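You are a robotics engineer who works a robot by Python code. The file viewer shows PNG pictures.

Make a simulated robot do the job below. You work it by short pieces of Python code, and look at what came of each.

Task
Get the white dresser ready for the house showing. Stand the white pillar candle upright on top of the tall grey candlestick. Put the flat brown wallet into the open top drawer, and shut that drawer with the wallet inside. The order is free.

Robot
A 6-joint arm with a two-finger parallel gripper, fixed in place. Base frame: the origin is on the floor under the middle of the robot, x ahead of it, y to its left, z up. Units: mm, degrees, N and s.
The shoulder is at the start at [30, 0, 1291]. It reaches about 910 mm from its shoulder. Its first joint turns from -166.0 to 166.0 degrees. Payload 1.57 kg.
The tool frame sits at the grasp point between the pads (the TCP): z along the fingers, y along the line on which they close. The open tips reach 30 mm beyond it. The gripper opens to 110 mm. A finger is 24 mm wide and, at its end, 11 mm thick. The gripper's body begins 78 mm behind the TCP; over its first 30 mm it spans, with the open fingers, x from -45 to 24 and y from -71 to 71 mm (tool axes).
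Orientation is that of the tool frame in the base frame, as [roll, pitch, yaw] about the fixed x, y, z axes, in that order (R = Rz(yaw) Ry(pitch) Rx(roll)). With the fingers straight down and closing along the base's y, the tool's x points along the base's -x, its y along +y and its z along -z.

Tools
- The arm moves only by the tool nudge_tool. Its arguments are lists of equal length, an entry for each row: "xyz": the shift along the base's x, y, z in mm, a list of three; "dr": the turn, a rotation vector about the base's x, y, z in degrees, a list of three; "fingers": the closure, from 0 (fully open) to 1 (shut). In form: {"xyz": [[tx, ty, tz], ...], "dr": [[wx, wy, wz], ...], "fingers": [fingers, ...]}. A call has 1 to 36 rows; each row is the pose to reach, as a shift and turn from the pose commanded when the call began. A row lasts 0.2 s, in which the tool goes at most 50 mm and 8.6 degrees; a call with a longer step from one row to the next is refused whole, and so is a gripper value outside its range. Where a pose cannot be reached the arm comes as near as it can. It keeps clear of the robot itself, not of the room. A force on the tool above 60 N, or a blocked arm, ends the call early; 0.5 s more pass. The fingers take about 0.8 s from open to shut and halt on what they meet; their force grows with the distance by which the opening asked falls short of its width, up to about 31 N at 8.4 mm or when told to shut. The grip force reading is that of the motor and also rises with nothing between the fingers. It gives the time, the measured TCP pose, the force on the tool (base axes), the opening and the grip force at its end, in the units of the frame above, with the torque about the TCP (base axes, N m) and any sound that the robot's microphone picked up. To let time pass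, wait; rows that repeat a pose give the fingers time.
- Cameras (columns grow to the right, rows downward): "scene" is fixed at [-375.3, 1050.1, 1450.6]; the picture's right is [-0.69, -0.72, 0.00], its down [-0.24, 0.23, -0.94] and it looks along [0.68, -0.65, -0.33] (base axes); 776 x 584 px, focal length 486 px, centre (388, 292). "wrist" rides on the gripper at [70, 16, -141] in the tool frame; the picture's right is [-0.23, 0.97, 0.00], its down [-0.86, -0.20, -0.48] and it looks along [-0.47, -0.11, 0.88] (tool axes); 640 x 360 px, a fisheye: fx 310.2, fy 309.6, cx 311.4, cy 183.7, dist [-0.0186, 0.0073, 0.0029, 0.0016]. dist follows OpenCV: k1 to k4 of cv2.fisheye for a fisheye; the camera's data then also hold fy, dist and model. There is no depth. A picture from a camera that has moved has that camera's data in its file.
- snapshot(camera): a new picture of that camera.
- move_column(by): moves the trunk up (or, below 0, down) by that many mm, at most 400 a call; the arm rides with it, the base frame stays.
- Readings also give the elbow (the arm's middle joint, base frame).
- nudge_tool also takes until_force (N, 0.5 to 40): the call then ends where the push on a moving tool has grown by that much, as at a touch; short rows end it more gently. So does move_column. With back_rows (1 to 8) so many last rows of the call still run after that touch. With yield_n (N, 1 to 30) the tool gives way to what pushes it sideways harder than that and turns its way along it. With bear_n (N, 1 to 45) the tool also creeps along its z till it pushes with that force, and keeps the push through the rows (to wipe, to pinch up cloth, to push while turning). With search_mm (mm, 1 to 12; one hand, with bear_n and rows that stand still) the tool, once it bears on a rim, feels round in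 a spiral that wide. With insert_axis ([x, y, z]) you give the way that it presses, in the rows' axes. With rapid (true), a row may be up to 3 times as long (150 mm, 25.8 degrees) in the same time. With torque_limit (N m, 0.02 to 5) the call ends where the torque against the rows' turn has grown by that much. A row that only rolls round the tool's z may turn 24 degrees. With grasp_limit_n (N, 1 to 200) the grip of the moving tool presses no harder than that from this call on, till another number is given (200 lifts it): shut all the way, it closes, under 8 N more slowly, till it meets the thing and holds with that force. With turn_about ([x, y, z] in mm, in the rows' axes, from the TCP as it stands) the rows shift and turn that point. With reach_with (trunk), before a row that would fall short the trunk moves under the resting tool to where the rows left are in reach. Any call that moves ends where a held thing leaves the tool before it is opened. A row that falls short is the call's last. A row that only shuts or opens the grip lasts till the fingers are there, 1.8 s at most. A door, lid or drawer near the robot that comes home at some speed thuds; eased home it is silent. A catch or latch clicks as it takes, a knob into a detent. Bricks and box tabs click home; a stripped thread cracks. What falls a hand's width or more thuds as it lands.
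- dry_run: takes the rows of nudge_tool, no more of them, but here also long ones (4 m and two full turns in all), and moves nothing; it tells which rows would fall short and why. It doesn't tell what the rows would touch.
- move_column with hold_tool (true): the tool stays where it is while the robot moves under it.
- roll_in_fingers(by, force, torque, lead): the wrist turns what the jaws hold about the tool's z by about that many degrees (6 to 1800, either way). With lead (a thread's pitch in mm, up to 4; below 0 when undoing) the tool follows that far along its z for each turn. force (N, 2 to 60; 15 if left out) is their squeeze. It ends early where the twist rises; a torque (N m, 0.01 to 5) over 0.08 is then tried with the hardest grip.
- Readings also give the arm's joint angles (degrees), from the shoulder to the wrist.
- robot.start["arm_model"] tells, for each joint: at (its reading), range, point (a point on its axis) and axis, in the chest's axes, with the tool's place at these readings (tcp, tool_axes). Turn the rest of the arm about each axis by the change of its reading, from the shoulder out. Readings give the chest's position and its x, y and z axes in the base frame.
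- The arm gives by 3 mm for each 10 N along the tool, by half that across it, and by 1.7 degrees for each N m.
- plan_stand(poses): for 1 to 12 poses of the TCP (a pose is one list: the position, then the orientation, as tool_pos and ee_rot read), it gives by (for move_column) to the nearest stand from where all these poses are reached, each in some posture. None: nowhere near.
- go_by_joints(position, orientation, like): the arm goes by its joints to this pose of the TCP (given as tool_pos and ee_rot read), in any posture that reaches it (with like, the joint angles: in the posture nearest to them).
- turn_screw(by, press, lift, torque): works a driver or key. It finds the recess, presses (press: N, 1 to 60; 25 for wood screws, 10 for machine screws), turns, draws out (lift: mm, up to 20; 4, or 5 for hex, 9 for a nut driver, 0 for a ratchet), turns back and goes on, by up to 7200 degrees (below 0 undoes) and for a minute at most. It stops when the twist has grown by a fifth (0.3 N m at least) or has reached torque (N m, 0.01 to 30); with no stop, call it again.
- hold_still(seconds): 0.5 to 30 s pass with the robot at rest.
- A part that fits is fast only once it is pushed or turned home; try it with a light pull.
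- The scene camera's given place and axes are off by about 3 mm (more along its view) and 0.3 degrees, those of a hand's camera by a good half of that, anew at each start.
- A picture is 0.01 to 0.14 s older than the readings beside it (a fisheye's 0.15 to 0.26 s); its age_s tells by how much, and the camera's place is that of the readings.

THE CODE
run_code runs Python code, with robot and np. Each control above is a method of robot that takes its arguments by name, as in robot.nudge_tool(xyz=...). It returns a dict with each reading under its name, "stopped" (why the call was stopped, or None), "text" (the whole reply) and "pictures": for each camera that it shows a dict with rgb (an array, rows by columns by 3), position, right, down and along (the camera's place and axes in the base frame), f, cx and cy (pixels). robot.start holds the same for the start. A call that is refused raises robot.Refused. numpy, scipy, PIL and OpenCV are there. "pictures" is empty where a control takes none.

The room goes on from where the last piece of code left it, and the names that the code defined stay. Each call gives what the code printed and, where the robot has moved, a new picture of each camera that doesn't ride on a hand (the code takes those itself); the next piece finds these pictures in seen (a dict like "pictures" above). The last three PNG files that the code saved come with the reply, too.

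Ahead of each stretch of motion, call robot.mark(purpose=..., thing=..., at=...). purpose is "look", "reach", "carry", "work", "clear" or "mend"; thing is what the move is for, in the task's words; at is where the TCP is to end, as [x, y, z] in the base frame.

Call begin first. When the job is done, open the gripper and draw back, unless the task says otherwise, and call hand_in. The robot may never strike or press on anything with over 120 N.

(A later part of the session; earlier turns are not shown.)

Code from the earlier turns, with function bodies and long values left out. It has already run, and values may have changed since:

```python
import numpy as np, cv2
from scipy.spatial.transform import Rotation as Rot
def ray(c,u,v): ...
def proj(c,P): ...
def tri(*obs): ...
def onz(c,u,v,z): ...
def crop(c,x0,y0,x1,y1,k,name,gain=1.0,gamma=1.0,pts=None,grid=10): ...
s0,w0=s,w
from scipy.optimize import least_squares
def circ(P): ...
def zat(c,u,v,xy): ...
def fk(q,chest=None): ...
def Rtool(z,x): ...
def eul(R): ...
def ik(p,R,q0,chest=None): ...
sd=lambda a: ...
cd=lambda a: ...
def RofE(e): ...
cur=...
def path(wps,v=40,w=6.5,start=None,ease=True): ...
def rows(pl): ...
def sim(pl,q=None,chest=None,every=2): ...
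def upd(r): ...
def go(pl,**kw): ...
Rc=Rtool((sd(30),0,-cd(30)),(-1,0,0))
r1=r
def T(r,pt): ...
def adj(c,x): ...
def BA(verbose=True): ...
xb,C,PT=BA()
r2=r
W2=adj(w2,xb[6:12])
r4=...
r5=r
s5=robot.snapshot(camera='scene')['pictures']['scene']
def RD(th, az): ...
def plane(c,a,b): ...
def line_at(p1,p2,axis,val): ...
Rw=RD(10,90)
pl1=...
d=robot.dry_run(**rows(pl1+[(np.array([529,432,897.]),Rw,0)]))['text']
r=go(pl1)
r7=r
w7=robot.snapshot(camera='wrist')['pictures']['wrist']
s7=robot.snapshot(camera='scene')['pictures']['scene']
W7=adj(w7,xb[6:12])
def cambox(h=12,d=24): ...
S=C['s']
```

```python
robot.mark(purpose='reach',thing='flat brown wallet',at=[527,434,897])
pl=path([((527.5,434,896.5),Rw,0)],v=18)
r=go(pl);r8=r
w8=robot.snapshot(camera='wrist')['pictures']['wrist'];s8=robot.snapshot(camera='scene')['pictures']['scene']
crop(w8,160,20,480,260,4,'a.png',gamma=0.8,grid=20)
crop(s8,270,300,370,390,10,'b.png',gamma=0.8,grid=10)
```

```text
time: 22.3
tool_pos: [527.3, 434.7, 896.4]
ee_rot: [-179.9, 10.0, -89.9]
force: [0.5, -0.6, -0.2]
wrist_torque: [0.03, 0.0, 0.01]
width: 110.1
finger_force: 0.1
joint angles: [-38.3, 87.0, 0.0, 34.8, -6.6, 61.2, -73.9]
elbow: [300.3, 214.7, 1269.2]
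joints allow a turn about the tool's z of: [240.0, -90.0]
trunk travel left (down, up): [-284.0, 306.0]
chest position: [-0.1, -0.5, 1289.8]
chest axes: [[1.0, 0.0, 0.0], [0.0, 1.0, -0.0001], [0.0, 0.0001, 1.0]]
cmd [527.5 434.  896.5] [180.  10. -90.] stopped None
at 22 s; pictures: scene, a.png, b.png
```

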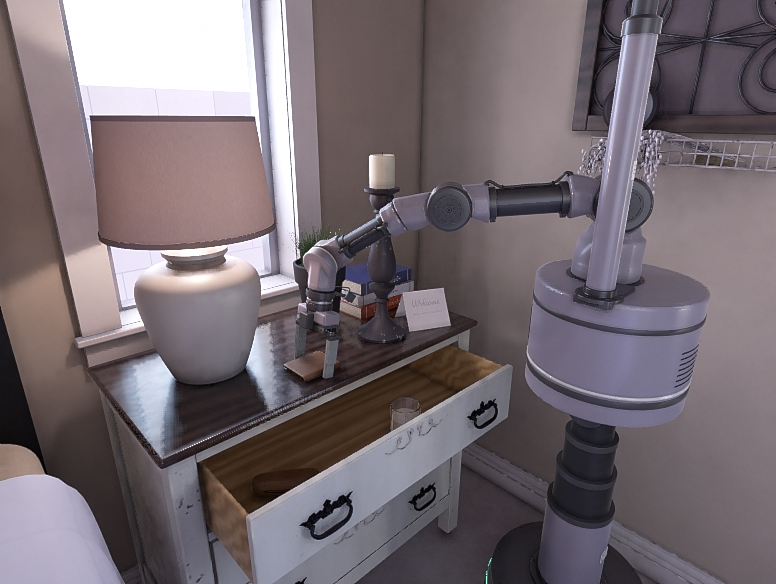

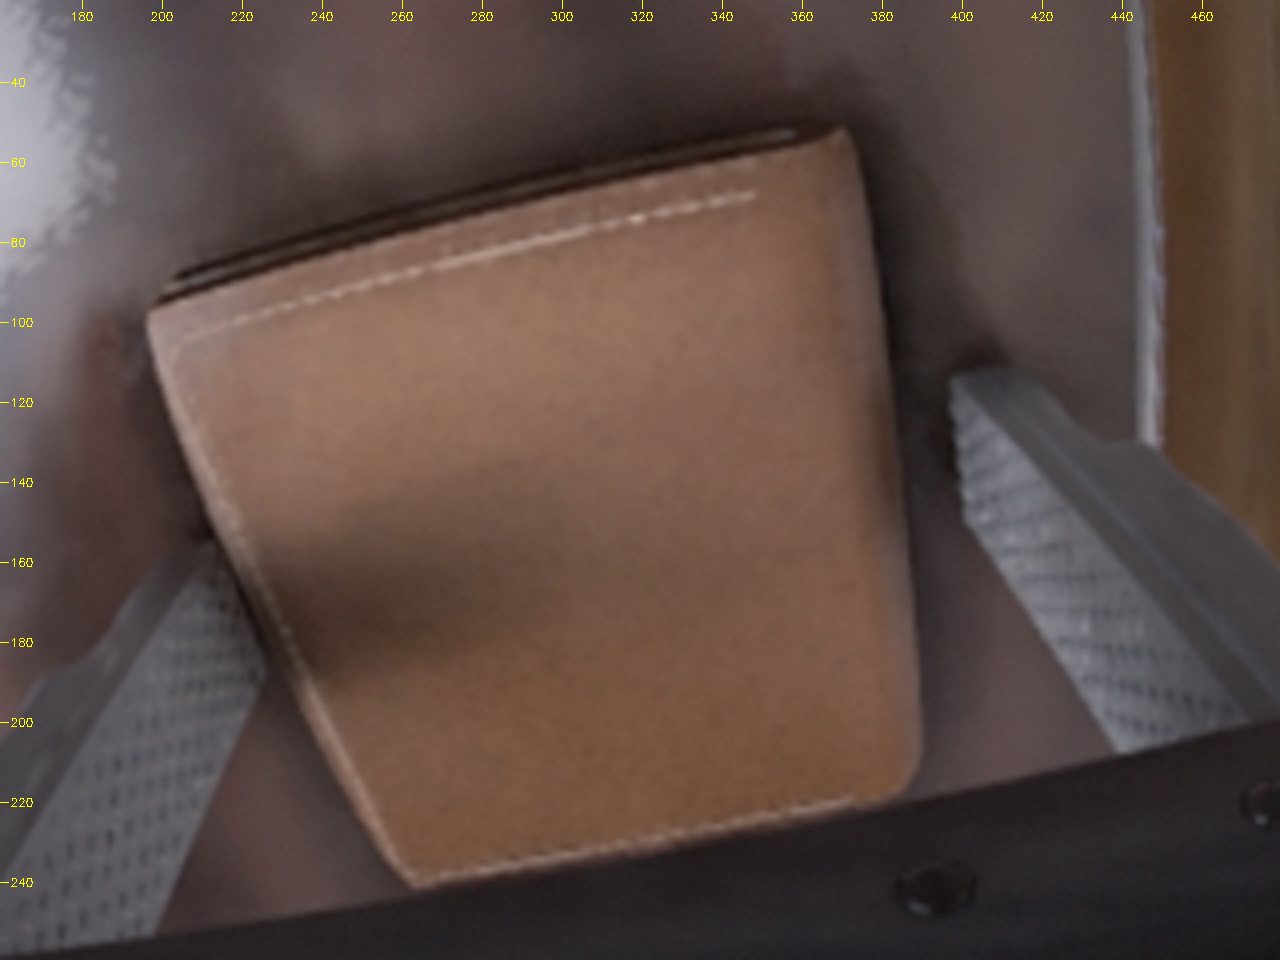

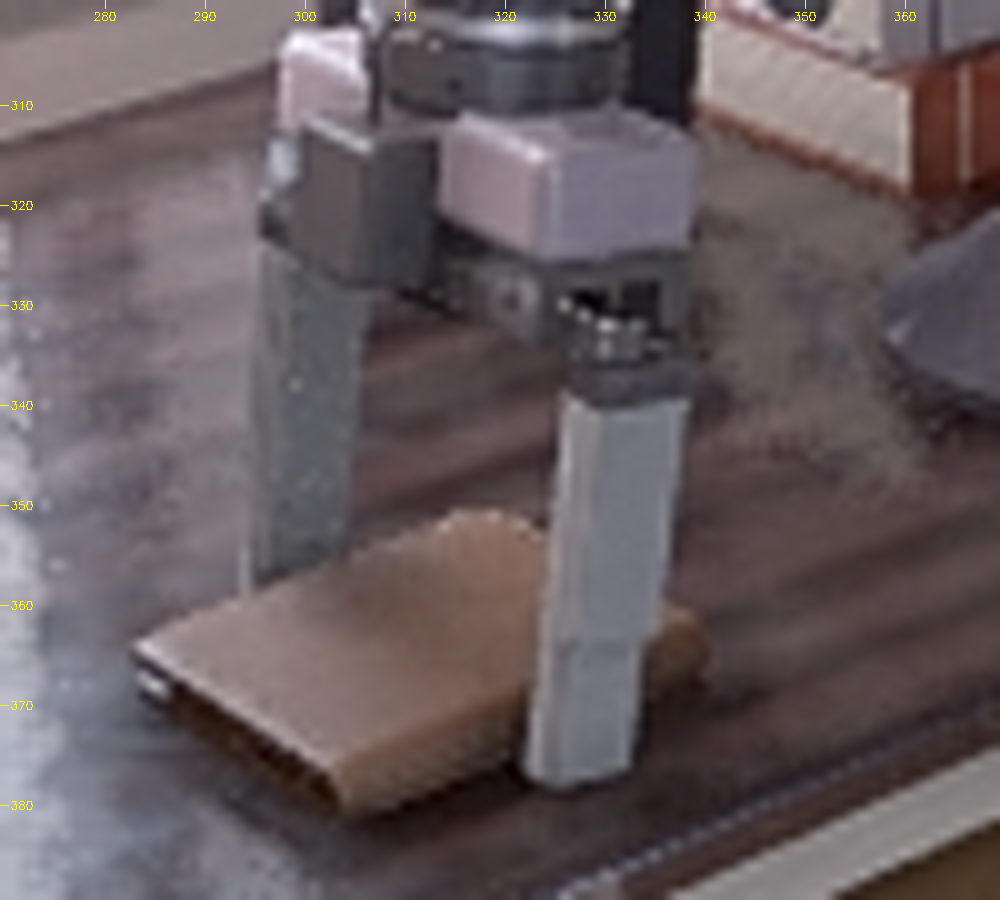

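```python
r=go([(cur['p'],cur['R'],1.0)]);r9=r
w9=robot.snapshot(camera='wrist')['pictures']['wrist']
crop(w9,160,20,480,260,3,'a.png',gamma=0.8,grid=20)
Rd=RD(10,0)
qs=np.array(cur['q'],float)
qa,_=ik(np.array([520,427,940.]),RD(10,88),qs,cur['chest'])
qe,e=ik(np.array([352,85,890.]),Rd,[-15,56,0,133,10,-25,10],cur['chest'])
qf,e2=ik(np.array([395,80,676.]),Rd,qe,cur['chest'])
print(qa.round(1),qe.round(1),e,qf.round(1),e2)
for t in np.linspace(0,1,11):
    q=qa+(qe-qa)*t;P,R,pts=fk(q,cur['chest']);print(round(t,1),P.round(0),eul(R).round(0),q.round(0),pts[[3,5]].round(0).tolist())
```

```text
time: 23.6
tool_pos: [527.4, 434.7, 896.7]
ee_rot: [-179.8, 10.0, -89.9]
force: [0.1, 0.1, 1.8]
mean force: [-0.27, 0.04, 1.1]
wrist_torque: [-0.02, -0.01, 0.01]
width: 87.1
finger_force: 31.6
joint angles: [-38.3, 87.1, 0.0, 34.6, -6.7, 61.2, -74.0]
elbow: [301.1, 213.7, 1270.8]
joints allow a turn about the tool's z of: [240.0, -90.0]
trunk travel left (down, up): [-284.0, 306.0]
chest position: [-0.3, -0.7, 1289.8]
chest axes: [[1.0, 0.0, 0.0001], [0.0, 1.0, 0.0001], [-0.0001, -0.0001, 1.0]]
cmd [527.5 434.  896.5] [180.  10. -90.] stopped None
[-38.3  76.9   0.   48.2  -5.1  57.  -71.2] [-17.   56.7   0.  132.4  14.6 -21.8  13.7] 2.2761936292989757e-13 [-14.   93.2   0.   94.7  13.1 -20.6  11.5] 5.736287115995848e-12
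0.0 [520. 427. 940.] [-180.   10.  -92.] [-38.  77.   0.  48.  -5.  57. -71.] [[299.0, 211.0, 1332.0], [519.0, 385.0, 1179.0]]
0.1 [522. 393. 921.] [ 180.    9. -101.] [-36.  75.   0.  57.  -3.  49. -63.] [[305.0, 200.0, 1344.0], [516.0, 354.0, 1161.0]]
0.2 [520. 358. 905.] [ 180.    9. -110.] [-34.  73.   0.  65.  -1.  41. -54.] [[311.0, 189.0, 1356.0], [509.0, 323.0, 1145.0]]
0.3 [513. 322. 892.] [ 180.    8. -119.] [-32.  71.   0.  73.   1.  33. -46.] [[315.0, 177.0, 1368.0], [497.0, 290.0, 1132.0]]
0.4 [501. 286. 881.] [ 180.    8. -128.] [-30.  69.   0.  82.   3.  25. -37.] [[319.0, 165.0, 1380.0], [481.0, 257.0, 1121.0]]
0.5 [486. 249. 873.] [ 180.    8. -137.] [-28.  67.   0.  90.   5.  18. -29.] [[322.0, 152.0, 1391.0], [461.0, 225.0, 1114.0]]
0.6 [466. 214. 869.] [ 180.    8. -146.] [-26.  65.   0.  99.   7.  10. -20.] [[324.0, 140.0, 1403.0], [437.0, 194.0, 1110.0]]
0.7 [442. 179. 869.] [-180.    9. -154.] [-23.  63.   0. 107.   9.   2. -12.] [[325.0, 127.0, 1415.0], [409.0, 163.0, 1109.0]]
0.8 [415. 145. 872.] [-180.    9. -163.] [-21.  61.   0. 116.  11.  -6.  -3.] [[325.0, 114.0, 1426.0], [378.0, 135.0, 1112.0]]
0.9 [385. 114. 879.] [-180.    9. -172.] [-19.  59.   0. 124.  13. -14.   5.] [[325.0, 102.0, 1437.0], [345.0, 109.0, 1119.0]]
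1.0 [352.  85. 890.] [180.  10. 180.] [-17.  57.   0. 132.  15. -22.  14.] [[323.0, 89.0, 1448.0], [310.0, 85.0, 1129.0]]
at 24 s; pictures: scene, a.png
```

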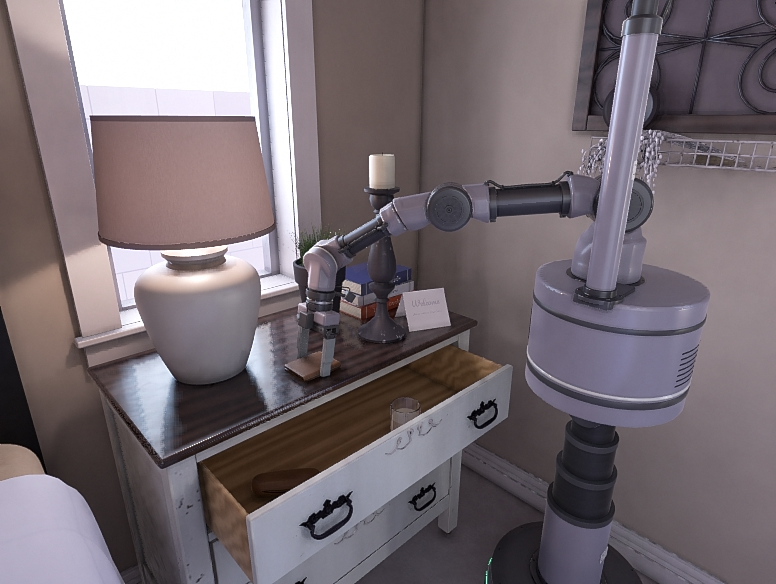

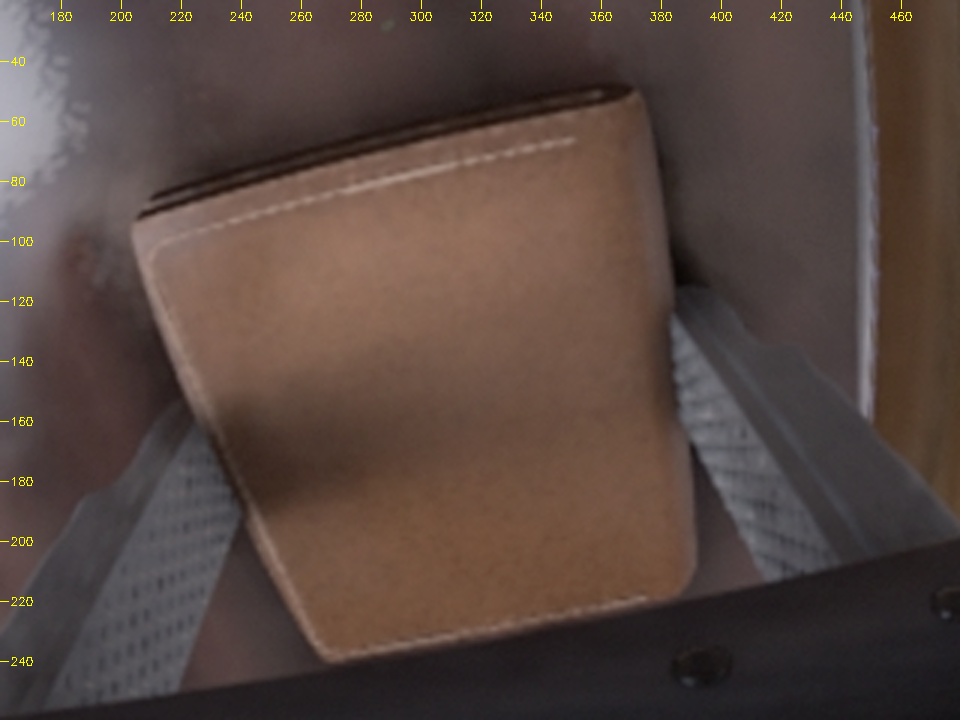

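```python
for rr in (r1,r2,r4,r5,r7,r9):
    P,R,_=fk(rr['joint angles'],rr['chest position']);print((P-rr['tool_pos']).round(1),np.degrees(Rot.from_matrix(R@RofE(rr['ee_rot']).T).as_rotvec()).round(2))
base=path([((521,428,936),RD(10,87),1),((452,362,950),RD(10,58),1),((388,250,945),RD(10,27),1),((358,140,920),RD(10,6),1),((352,85,885),Rd,1)],v=34,w=6.5)
n=len(base);q=np.array(cur['q'],float);ch=cur['chest'];pl=[];QQ=[]
for i,(p,R,f) in enumerate(base):
    t=(i+1)/n
    q5=np.interp(t,[0,0.2,0.85,1],[-6.6,-3,12,qe[4]])
    az=np.arctan2(p[1],p[0]-30);rad=np.array([np.cos(az),np.sin(az),0])
    idx=[0,1,3,5,6]
    def f_(x):
        qq=np.zeros(7);qq[idx]=x;qq[4]=q5;P,Rr,_=fk(qq,ch)
        return np.r_[P-p,Rot.from_matrix(Rr@R.T).as_rotvec()*100]
    sol=least_squares(f_,q[idx]);q=np.zeros(7);q[idx]=sol.x;q[4]=q5
    P,Rr,pts=fk(q,ch);dev=np.degrees(Rot.from_matrix(Rr@R.T).magnitude())
    if i in(0,n-1): Rr=R
    pl.append((p,Rr,1.0));QQ.append(q.copy())
    print(i,p.round(0),eul(Rr).round(1),'dev',round(dev,1),q.round(0),pts[5].round(0))
plc=pl
print(robot.dry_run(**rows(pl+[(np.array([352,80,800.]),Rd,1),(np.array([395,80,676.]),Rd,1)]))['text'])
```

```text
[-0.8 -2.1 -1.1] [-0.02  0.1   0.13]
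[-0.1 -1.  -1.8] [-0.01  0.03  0.04]
[-0.2 -1.1 -0.9] [ 0.01  0.08 -0.12]
[-0.1 -0.3 -0.8] [-0.07  0.02  0.04]
[-0.4 -1.5 -1.5] [-0.13  0.1  -0.05]
[ 0.  -0.6 -0.7] [ 0.01 -0.03  0.15]
0 [527. 433. 907.] [-180.    10.   -90.5] dev 0.4 [-38.  84.   0.  38.  -6.  60. -74.] [ 526.  389. 1146.]
1 [523. 430. 930.] [-180.    10.6  -91.9] dev 0.6 [-38.  79.   0.  45.  -5.  57. -72.] [ 522.  386. 1169.]
2 [509. 418. 942.] [-180.     9.8  -98.1] dev 0.2 [-39.  73.   0.  57.  -4.  51. -63.] [ 503.  377. 1182.]
3 [493. 404. 946.] [-179.8    9.5 -104.5] dev 0.6 [-39.  68.   0.  67.  -2.  44. -55.] [ 483.  366. 1186.]
4 [478. 390. 949.] [-179.7    9.6 -111. ] dev 0.5 [-39.  64.   0.  75.  -1.  37. -46.] [ 462.  352. 1188.]
5 [462. 374. 950.] [-179.8    9.8 -117.5] dev 0.3 [-39.  61.   0.  83.   0.  31. -38.] [ 443.  338. 1189.]
6 [448. 357. 950.] [ 179.9   10.1 -123.9] dev 0.1 [-39.  58.   0.  90.   1.  26. -31.] [ 424.  321. 1189.]
7 [433. 337. 950.] [ 179.5   10.3 -130.4] dev 0.5 [-39.  56.   0.  97.   3.  21. -23.] [ 407.  302. 1189.]
8 [419. 314. 949.] [ 179.1   10.4 -136.8] dev 1.0 [-38.  54.   0. 103.   4.  15. -16.] [ 390.  282. 1188.]
9 [406. 290. 948.] [ 178.7   10.4 -143.3] dev 1.3 [-37.  52.   0. 109.   5.  10. -10.] [ 374.  259. 1186.]
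10 [394. 264. 946.] [ 178.3   10.3 -149.8] dev 1.7 [-36.  50.   0. 114.   6.   6.  -4.] [ 360.  236. 1185.]
11 [383. 236. 944.] [ 178.1   10.1 -156.2] dev 1.9 [-34.  49.   0. 119.   8.   1.   1.] [ 347.  211. 1183.]
12 [373. 205. 938.] [ 178.     9.9 -162.7] dev 2.0 [-31.  49.   0. 124.   9.  -4.   6.] [ 336.  185. 1177.]
13 [365. 173. 931.] [ 178.2    9.8 -168.7] dev 1.9 [-28.  50.   0. 128.  10.  -9.  11.] [ 326.  157. 1170.]
14 [358. 142. 921.] [ 178.5    9.7 -173.8] dev 1.5 [-25.  51.   0. 131.  12. -13.  13.] [ 318.  131. 1160.]
15 [354. 112. 905.] [ 179.1    9.8 -177.5] dev 0.9 [-21.  54.   0. 132.  13. -18.  14.] [ 313.  106. 1145.]
16 [352.  93. 891.] [ 179.6    9.9 -179.4] dev 0.4 [-18.  56.   0. 132.  14. -21.  15.] [ 311.   91. 1131.]
17 [352.  85. 885.] [-180.   10. -180.] dev 0.0 [-17.  58.   0. 132.  15. -22.  14.] [ 310.   85. 1124.]
every row is in reach
at 24 s; pictures: scene
```

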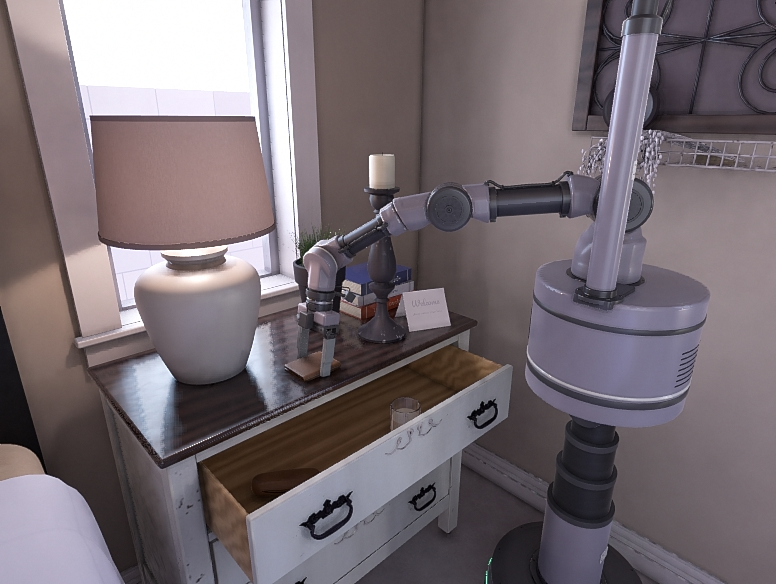

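```python
robot.mark(purpose='carry',thing='flat brown wallet into the open top drawer',at=[395,80,676])
r=go(plc);r10=r
w10=robot.snapshot(camera='wrist')['pictures']['wrist'];s10=robot.snapshot(camera='scene')['pictures']['scene']
crop(w10,0,0,640,360,2,'a.png',gamma=0.7,grid=20)
crop(s10,370,220,540,440,5,'b.png',gamma=0.8,grid=20)
```

```text
time: 27.7
tool_pos: [351.2, 86.5, 885.3]
ee_rot: [-180.0, 9.8, -179.9]
force: [-0.4, 0.5, -0.8]
wrist_torque: [0.01, -0.02, 0.04]
width: 87.0
finger_force: 30.8
joint angles: [-17.0, 57.7, 0.0, 131.8, 14.2, -22.1, 14.1]
elbow: [326.4, 89.0, 1444.2]
joints allow a turn about the tool's z of: [160.0, -180.0]
trunk travel left (down, up): [-284.0, 306.0]
chest position: [-0.1, -0.7, 1289.8]
chest axes: [[1.0, 0.0, 0.0], [0.0, 1.0, 0.0001], [0.0, -0.0001, 1.0]]
cmd [352.  85. 885.] [-180.   10. -180.] stopped None
at 28 s; pictures: scene, a.png, b.png
```

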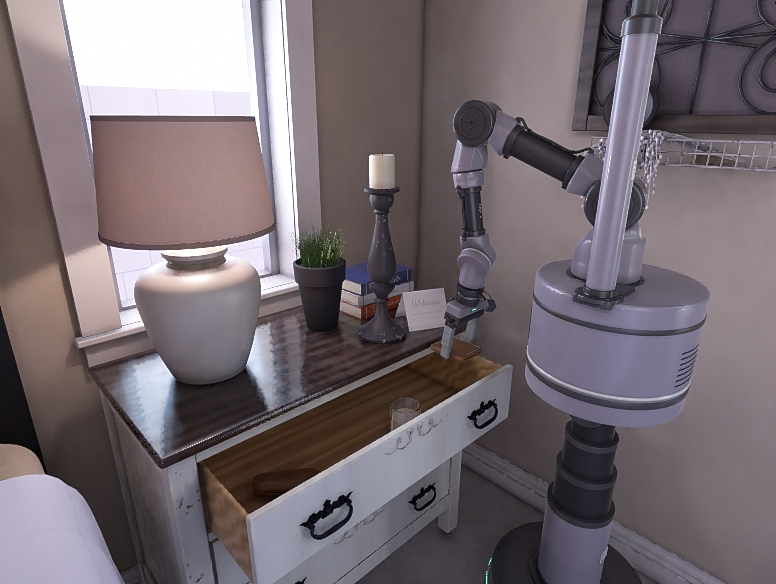

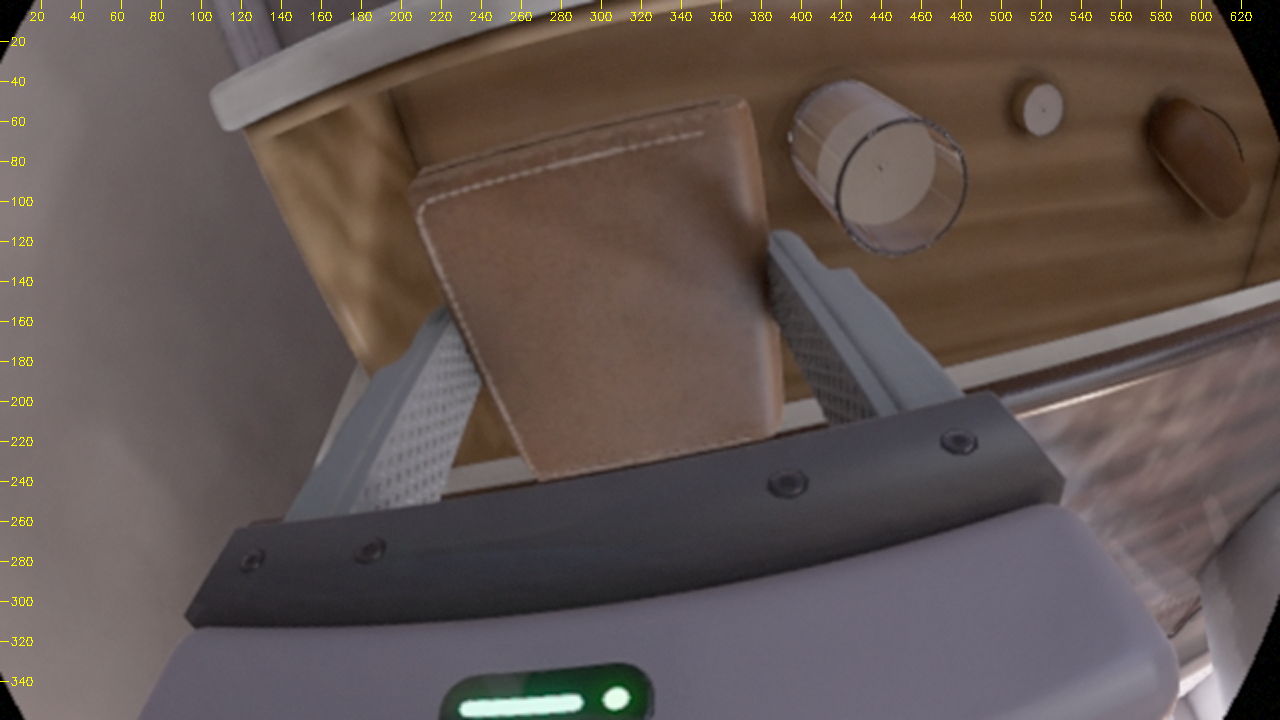

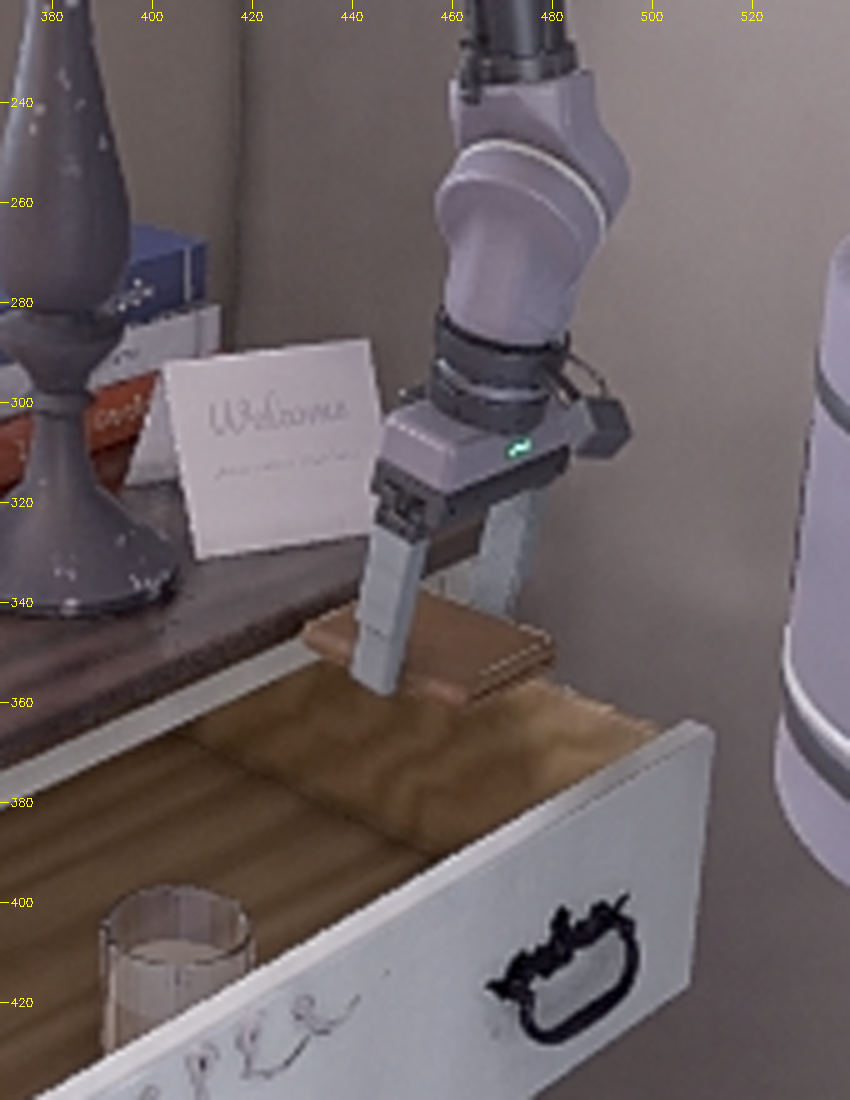

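```python
W10=adj(w10,xb[6:12]);S=C['s'];W0=C['w0']
print('front outer corner',tri((W10,104,46),(S,512.3,366.5),(W0,181.5,129)))
print('front inner corner',tri((W10,113,66),(S,507,363.3),(W0,184,134.3)))
print('glass rim',tri((W10,450.5,92.5),(S,405,404.3)))
print('glass rim circle',circ([onz(W10,u,v,737) for u,v in [(418,97),(428,70),(455,59),(478,72),(483,90),(470,117),(445,127),(425,116)]]))
print('tealight',tri((W10,521,54),(W0,323.2,121.5)))
print('floor/side',[line_at(plane(S,(408,367),(456,391.5)),plane(W10,(195,47),(208,83)),0,x) for x in (320,400,500)])
print('inner board top edge',[line_at(plane(W10,(135,68),(260,20)),plane(W0,(212,129),(255,117.3)),1,y) for y in (0,80,160)])
for z in (785,790,795,800): print(z,'board',[onz(W10,u,v,z) for u,v in [(135,68),(190,45),(260,20)]],'white',[onz(W10,u,v,z) for u,v in [(122,64),(190,35),(260,12)]])
print('rail bottom',[line_at(plane(W10,(392,201.5),(630,143)),plane(S,(380,376),(457,340.5)),1,y) for y in (80,300)])
print('top edge',[onz(W10,u,v,845) for u,v in [(222,247),(392,215),(500,192),(630,152)]],[onz(W10,u,v,861) for u,v in [(510,208),(570,191),(630,170)]])
crop(w10,90,0,290,100,6,'a.png',gamma=0.7,grid=10)
crop(s10,470,340,530,400,14,'b.png',gamma=0.8,grid=10)
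```

```text
front outer corner (array([256.8, -46.1, 797. ]), [1.7, 1.5, 0.4])
front inner corner (array([274.4, -43.2, 801.1]), [1.2, 0.5, 1.3])
glass rim (array([399.7, 237.5, 730.7]), [1.7, 1.7])
glass rim circle (array([396.8, 235.3,  38.7]), array([-0.1,  1.1, -0.3, -0.6,  0.2,  0.3,  0.5, -1. ]))
tealight (array([389.5, 387.5, 659.1]), [1.3, 1.3])
floor/side [array([320. , -35.7, 636.7]), array([400. , -36.5, 637.7]), array([500. , -37.5, 639. ])]
inner board top edge [array([281. ,   0. , 817.1]), array([279. ,  80. , 825.6]), array([277.1, 160. , 834.2])]
785 board [array([284.6, -36.2, 785. ]), array([284.6,  16.3, 785. ]), array([283.1,  72.5, 785. ])] white [array([276.7, -46.4, 785. ]), array([277.1,  19.1, 785. ]), array([277.3,  74.1, 785. ])]
790 board [array([284.1, -33.1, 790. ]), array([284.1,  18.3, 790. ]), array([282.6,  73.2, 790. ])] white [array([276.3, -43.1, 790. ]), array([276.8,  21. , 790. ]), array([276.9,  74.8, 790. ])]
795 board [array([283.6, -30. , 795. ]), array([283.5,  20.2, 795. ]), array([282.1,  73.9, 795. ])] white [array([275.9, -39.8, 795. ]), array([276.4,  22.8, 795. ]), array([276.6,  75.4, 795. ])]
800 board [array([283., -27., 800.]), array([283. ,  22.1, 800. ]), array([281.6,  74.6, 800. ])] white [array([275.6, -36.5, 800. ]), array([276. ,  24.7, 800. ]), array([276.2,  76.1, 800. ])]
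rail bottom [array([460.8,  80. , 805.4]), array([460.5, 300. , 806.8])]
top edge [array([437.5,  -5.7, 845. ]), array([437.3, 136.9, 845. ]), array([440.7, 235.9, 845. ]), array([437.6, 431. , 845. ])] [array([445.7, 238.6, 861. ]), array([447.7, 312.7, 861. ]), array([447.6, 417.3, 861. ])]
at 28 s; pictures: a.png, b.png
```

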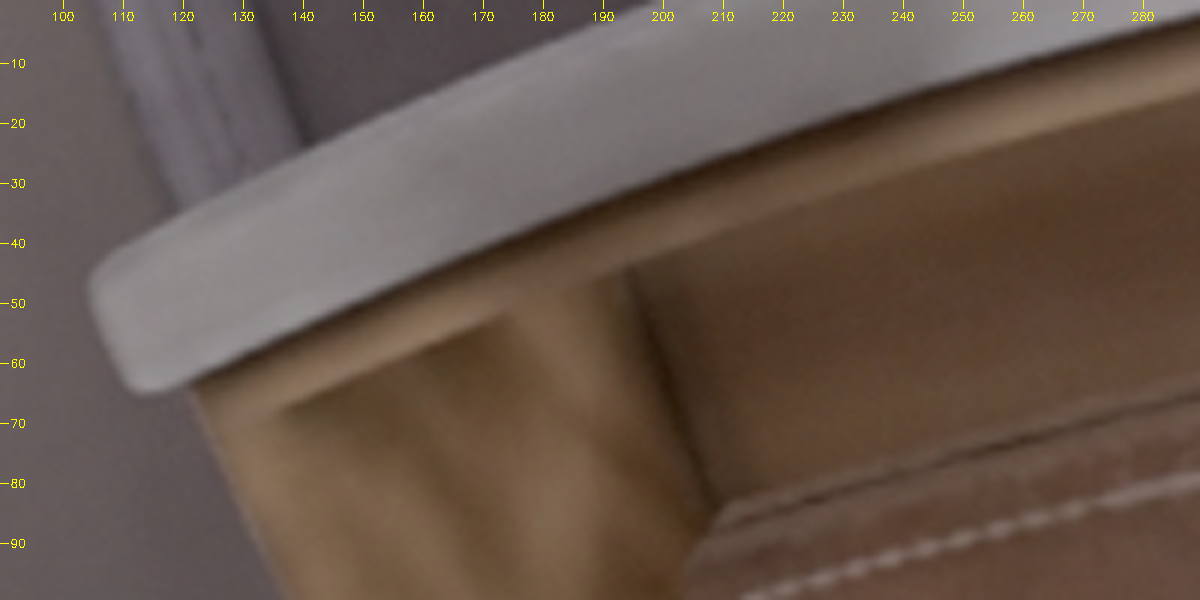

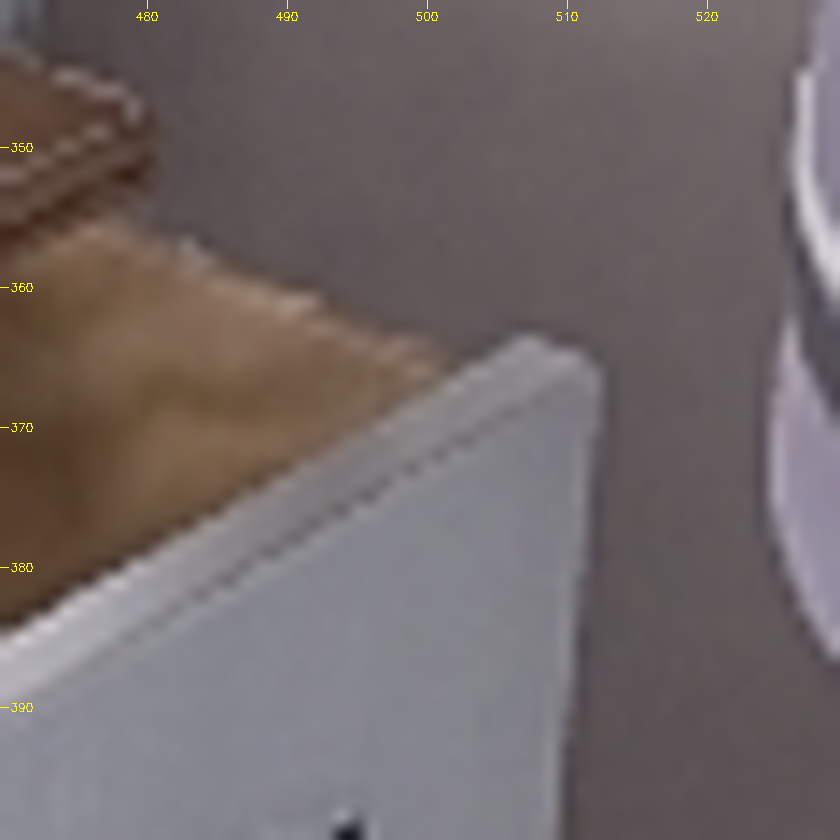

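```python
robot.mark(purpose='carry',thing='flat brown wallet into the open top drawer',at=[406,80,671])
pl=path([((356,82,805),Rd,1),((371,80,752),Rd,1),((392,80,708),Rd,1),((404,80,687),Rd,1)],v=26)
sim(pl,every=3)
r=go(pl)
if not r['stopped']:
    pl=[(np.array([x,80,z],float),Rd,1.0) for x,z in [(405.5,683.5),(406.5,680.5),(407,678)]+[(407,z) for z in np.arange(676.5,660,-1.3)]]
    r=go(pl,until_force=2.5)
r11=r
w11=robot.snapshot(camera='wrist')['pictures']['wrist'];s11=robot.snapshot(camera='scene')['pictures']['scene']
crop(w11,0,0,640,360,2,'a.png',gamma=0.7,grid=20)
crop(s11,380,290,530,440,7,'b.png',gamma=0.8,grid=20)
```

```text
0 [352.  85. 878.] [-17.  59.   0. 131.  14. -23.  15.] dq 1 err 0.0 elb/wr [[329.0, 91.0, 1436.0], [310.0, 85.0, 1117.0]]
3 [355.  82. 816.] [-16.  70.   0. 124.  14. -27.  17.] dq 4 err 0.0 elb/wr [[352.0, 94.0, 1371.0], [313.0, 82.0, 1055.0]]
6 [372.  80. 749.] [-15.  81.   0. 111.  13. -26.  15.] dq 5 err 0.0 elb/wr [[363.0, 89.0, 1305.0], [330.0, 80.0, 988.0]]
9 [400.  80. 693.] [-14.  90.   0.  97.  13. -20.  11.] dq 4 err 0.0 elb/wr [[363.0, 81.0, 1251.0], [358.0, 80.0, 932.0]]
10 [404.  80. 687.] [-14.  91.   0.  95.  13. -19.  10.] dq 2 err 0.0 elb/wr [[362.0, 80.0, 1245.0], [362.0, 80.0, 926.0]]
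time: 30.1
tool_pos: [401.9, 81.1, 686.7]
ee_rot: [-180.0, 9.8, -179.9]
force: [-0.2, 0.9, -0.8]
wrist_torque: [-0.01, -0.03, -0.04]
width: 87.0
finger_force: 30.9
joint angles: [-13.6, 91.5, 0.0, 95.3, 12.8, -19.0, 10.4]
elbow: [364.6, 83.4, 1245.4]
joints allow a turn about the tool's z of: [160.0, -180.0]
trunk travel left (down, up): [-284.0, 306.0]
chest position: [0.0, -0.6, 1289.7]
chest axes: [[1.0, 0.0, -0.0001], [0.0, 1.0, 0.0], [0.0001, 0.0, 1.0]]
cmd [404.  80. 687.] [180.  10. 180.] stopped None
time: 32.1
tool_pos: [407.2, 80.4, 674.3]
ee_rot: [-180.0, 9.9, -179.9]
force: [-0.7, 1.2, 0.4]
wrist_torque: [-0.05, -0.07, 0.02]
width: 87.0
finger_force: 30.9
joint angles: [-13.5, 93.6, 0.0, 92.2, 13.2, -18.1, 9.5]
elbow: [360.8, 80.5, 1231.4]
joints allow a turn about the tool's z of: [160.0, -180.0]
trunk travel left (down, up): [-284.0, 306.0]
chest position: [-0.2, -0.6, 1289.8]
chest axes: [[1.0, 0.0, 0.0001], [0.0, 1.0, 0.0], [-0.0001, 0.0, 1.0]]
stopped in row 7: the force on the tool changed by as much as was asked; the commanded pose now lies on the row's line, as far along as the tool got
cmd [407.2  80.4 674.3] [-180.     9.9 -179.9] stopped stopped in row 7: the force on the tool changed by as much as was asked; the commanded pose now lies on the row's line, as far along as the tool got
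at 32 s; pictures: scene, a.png, b.png
```

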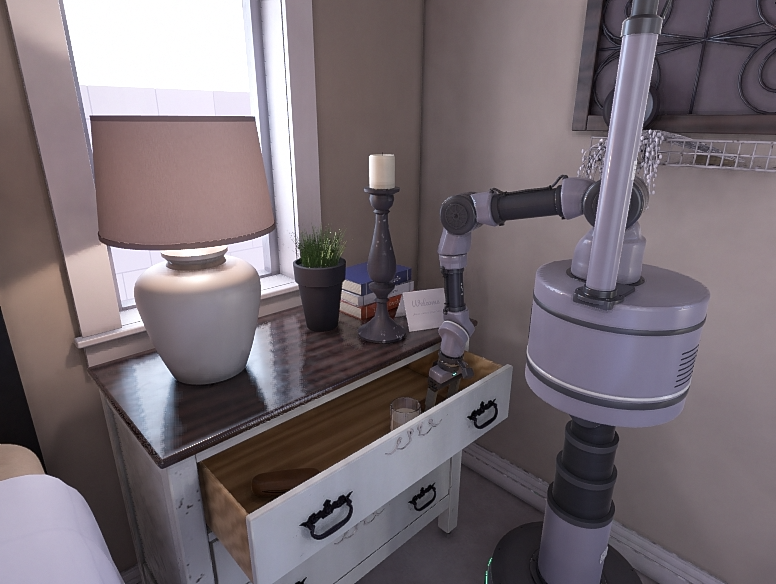

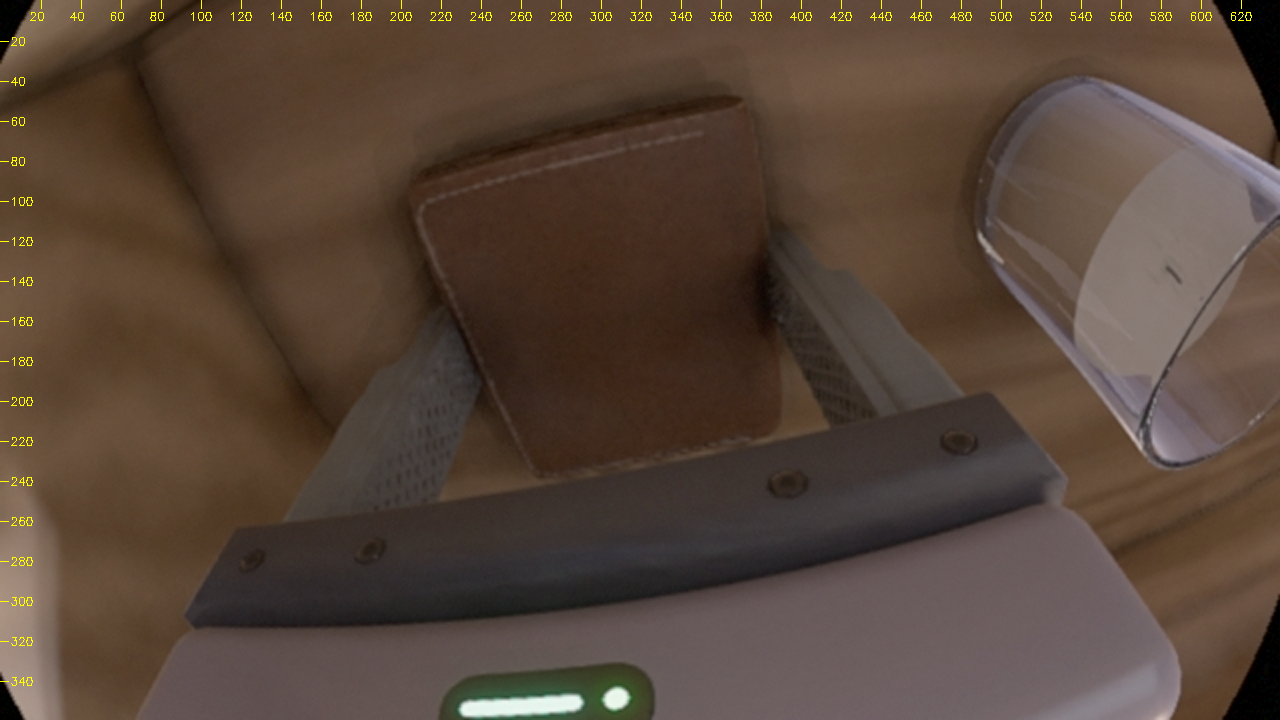

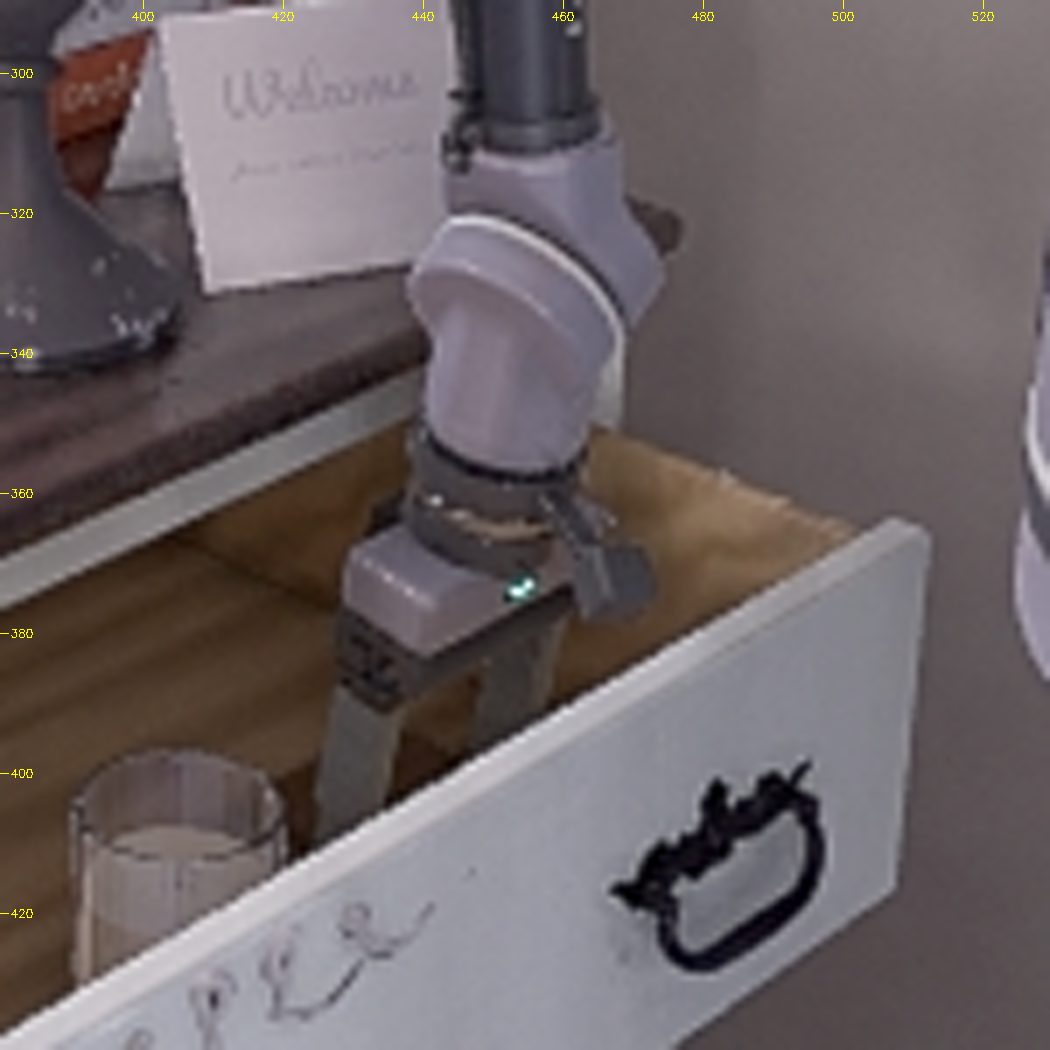

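```python
robot.mark(purpose='clear',thing='flat brown wallet',at=[352,90,850])
cur['p']=np.array([407,80,674.]);cur['R']=Rd
r=go([(cur['p'],Rd,0.03)])
w12=robot.snapshot(camera='wrist')['pictures']['wrist']
crop(w12,0,0,640,360,2,'a.png',gamma=0.7,grid=20)
print('mast',onz(S,600,300,1130),'drum',zat(S,527,360,(0,0)),zat(S,708,300,(0,0)),zat(S,620,275,(0,0)))
Rp=RD(35,0)
plA=path([((400,80,700),Rd,0.03),((374,82,760),Rd,0.03),((352,100,845),Rd,0.1),((315,215,880),RD(16,0),0.7),((240,318,865),RD(27,0),1),((206,345,790),RD(34,0),1),((208,350,735),Rp,1),((218,350,725),Rp,1)],v=36)
print(len(plA));q=sim(plA,every=1)
plB=[(np.array([x,350,725.]),Rp,1) for x in (260,320,380,440)]
sim(plB,q,every=1)
print(robot.dry_run(**rows(plA+plB))['text'])
```

```text
time: 32.9
tool_pos: [407.1, 80.4, 674.3]
ee_rot: [-179.9, 9.9, -179.9]
force: [-0.2, 0.0, 0.0]
mean force: [0.01, 0.0, 0.32]
wrist_torque: [0.0, -0.04, -0.02]
width: 107.3
finger_force: 0.1
joint angles: [-13.5, 93.6, 0.0, 92.2, 13.3, -18.1, 9.4]
elbow: [360.8, 80.5, 1231.4]
joints allow a turn about the tool's z of: [160.0, -180.0]
trunk travel left (down, up): [-284.0, 306.0]
chest position: [-0.1, -0.6, 1289.8]
chest axes: [[1.0, 0.0, 0.0], [0.0, 1.0, 0.0], [0.0, 0.0, 1.0]]
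cmd [407.  80. 674.] [180.  10. 180.] stopped None
mast [ -34.9  166.9 1130. ] drum (array([147.6,  79.8, 903.2]), np.float64(167.8)) (array([-165.6,  -32.3, 1114.5]), np.float64(168.7)) (array([  -3.3,   -1.2, 1135.6]), np.float64(3.4))
19
0 [405.  80. 684.] [-14.  92.   0.  95.  13. -19.  10.] dq 3 err 0.0 elb/wr [[362.0, 80.0, 1243.0], [362.0, 80.0, 924.0]]
1 [397.  80. 708.] [-14.  88.   0. 100.  13. -21.  12.] dq 6 err 0.0 elb/wr [[364.0, 82.0, 1266.0], [355.0, 80.0, 947.0]]
2 [382.  81. 740.] [-15.  83.   0. 108.  13. -24.  14.] dq 8 err 0.0 elb/wr [[364.0, 87.0, 1297.0], [340.0, 81.0, 979.0]]
3 [370.  83. 773.] [-16.  77.   0. 115.  14. -26.  15.] dq 7 err 0.0 elb/wr [[360.0, 92.0, 1329.0], [328.0, 83.0, 1012.0]]
4 [363.  88. 807.] [-17.  72.   0. 121.  14. -26.  16.] dq 6 err 0.0 elb/wr [[353.0, 97.0, 1363.0], [321.0, 88.0, 1046.0]]
5 [354.  97. 840.] [-19.  66.   0. 126.  15. -25.  17.] dq 6 err 0.0 elb/wr [[340.0, 107.0, 1397.0], [312.0, 97.0, 1079.0]]
6 [343. 122. 860.] [-25.  62.   0. 129.  19. -25.  19.] dq 6 err 0.0 elb/wr [[322.0, 133.0, 1417.0], [297.0, 122.0, 1099.0]]
7 [334. 155. 871.] [-32.  61.   0. 130.  24. -25.  21.] dq 7 err 0.0 elb/wr [[300.0, 165.0, 1427.0], [282.0, 155.0, 1108.0]]
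8 [325. 188. 878.] [-39.  60.   0. 129.  31. -25.  21.] dq 7 err 0.0 elb/wr [[275.0, 196.0, 1432.0], [265.0, 188.0, 1113.0]]
9 [312. 221. 880.] [-46.  60.   0. 128.  39. -26.  21.] dq 8 err 0.0 elb/wr [[248.0, 226.0, 1432.0], [244.0, 221.0, 1113.0]]
10 [294. 251. 878.] [-54.  60.   0. 127.  47. -28.  22.] dq 8 err 0.0 elb/wr [[218.0, 254.0, 1427.0], [215.0, 251.0, 1108.0]]
11 [274. 280. 875.] [-61.  62.   0. 125.  56. -30.  21.] dq 9 err 0.0 elb/wr [[184.0, 280.0, 1420.0], [183.0, 280.0, 1101.0]]
12 [251. 306. 869.] [-69.  64.   0. 122.  67. -32.  20.] dq 10 err 0.0 elb/wr [[147.0, 302.0, 1408.0], [148.0, 306.0, 1089.0]]
13 [229. 327. 854.] [-76.  68.   0. 118.  76. -36.  20.] dq 9 err 0.0 elb/wr [[109.0, 321.0, 1385.0], [111.0, 327.0, 1067.0]]
14 [213. 338. 824.] [-81.  74.   0. 112.  82. -39.  21.] dq 6 err 0.0 elb/wr [[84.0, 335.0, 1349.0], [85.0, 338.0, 1030.0]]
15 [206. 345. 791.] [-83.  80.   0. 106.  85. -41.  21.] dq 6 err 0.0 elb/wr [[70.0, 342.0, 1311.0], [70.0, 345.0, 992.0]]
16 [207. 349. 756.] [-84.  87.   0.  99.  87. -42.  20.] dq 7 err 0.0 elb/wr [[67.0, 342.0, 1274.0], [68.0, 349.0, 955.0]]
17 [210. 350. 732.] [-83.  91.   0.  94.  88. -42.  19.] dq 5 err 0.0 elb/wr [[69.0, 340.0, 1249.0], [70.0, 350.0, 931.0]]
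18 [218. 350. 725.] [-82.  92.   0.  93.  87. -42.  18.] dq 1 err 0.0 elb/wr [[77.0, 338.0, 1243.0], [79.0, 350.0, 924.0]]
0 [260. 350. 725.] [-75.  92.   0.  91.  82. -42.  16.] dq 7 err 0.0 elb/wr [[116.0, 330.0, 1242.0], [121.0, 350.0, 924.0]]
1 [320. 350. 725.] [-67.  92.   0.  87.  78. -40.   9.] dq 9 err 0.0 elb/wr [[165.0, 313.0, 1240.0], [181.0, 350.0, 924.0]]
2 [380. 350. 725.] [-59.  93.   0.  81.  76. -38.   0.] dq 9 err 0.0 elb/wr [[206.0, 292.0, 1236.0], [241.0, 350.0, 924.0]]
3 [440. 350. 725.] [-52.  95.   0.  73.  78. -34. -12.] dq 12 err 0.0 elb/wr [[237.0, 268.0, 1226.0], [301.0, 350.0, 924.0]]
every row is in reach
at 33 s; pictures: scene, a.png
```

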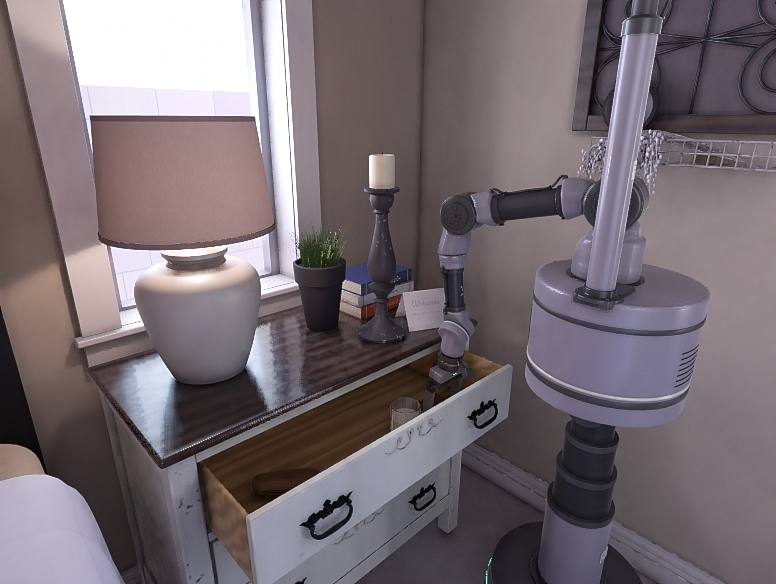

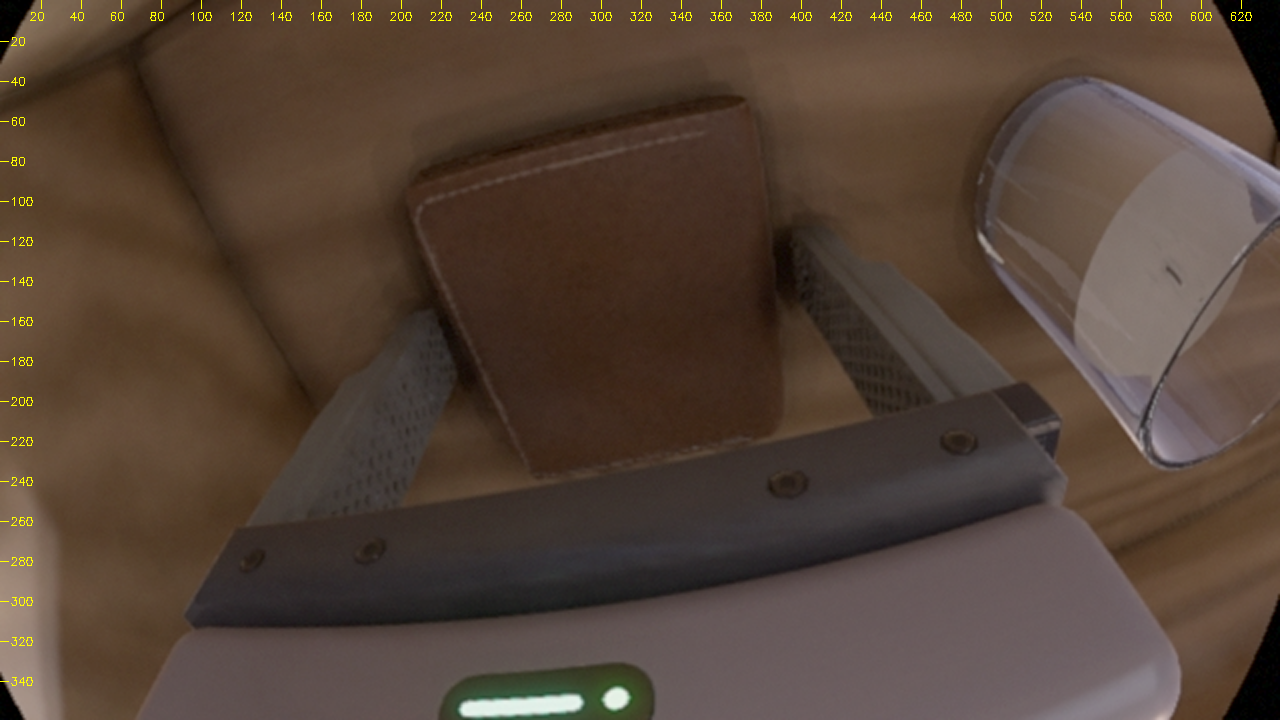

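```python
crop(s0,540,0,720,340,3,'a.png',gamma=0.9,grid=20)
for z in (1300,1450):
    pass
p1=plane(S,(601.5,280),(637,50)); p2=plane(W0,(20,43),(160,28))
print([line_at(p1,p2,2,z) for z in (1150,1300,1450)])
print(zat(S,587.5,280,(-25,145)),zat(S,616,280,(-25,145)))
crop(w0,0,0,240,200,4,'b.png',gamma=0.9,grid=20)
```

```text
[array([ -20.5,  138. , 1150. ]), array([ -21.6,  142.2, 1300. ]), array([ -22.7,  146.5, 1450. ])]
(array([-9.0000e-01,  1.5510e+02,  1.1589e+03]), np.float64(26.1)) (array([ -46.8,  137.1, 1165.8]), np.float64(23.2))
at 33 s; pictures: a.png, b.png
```

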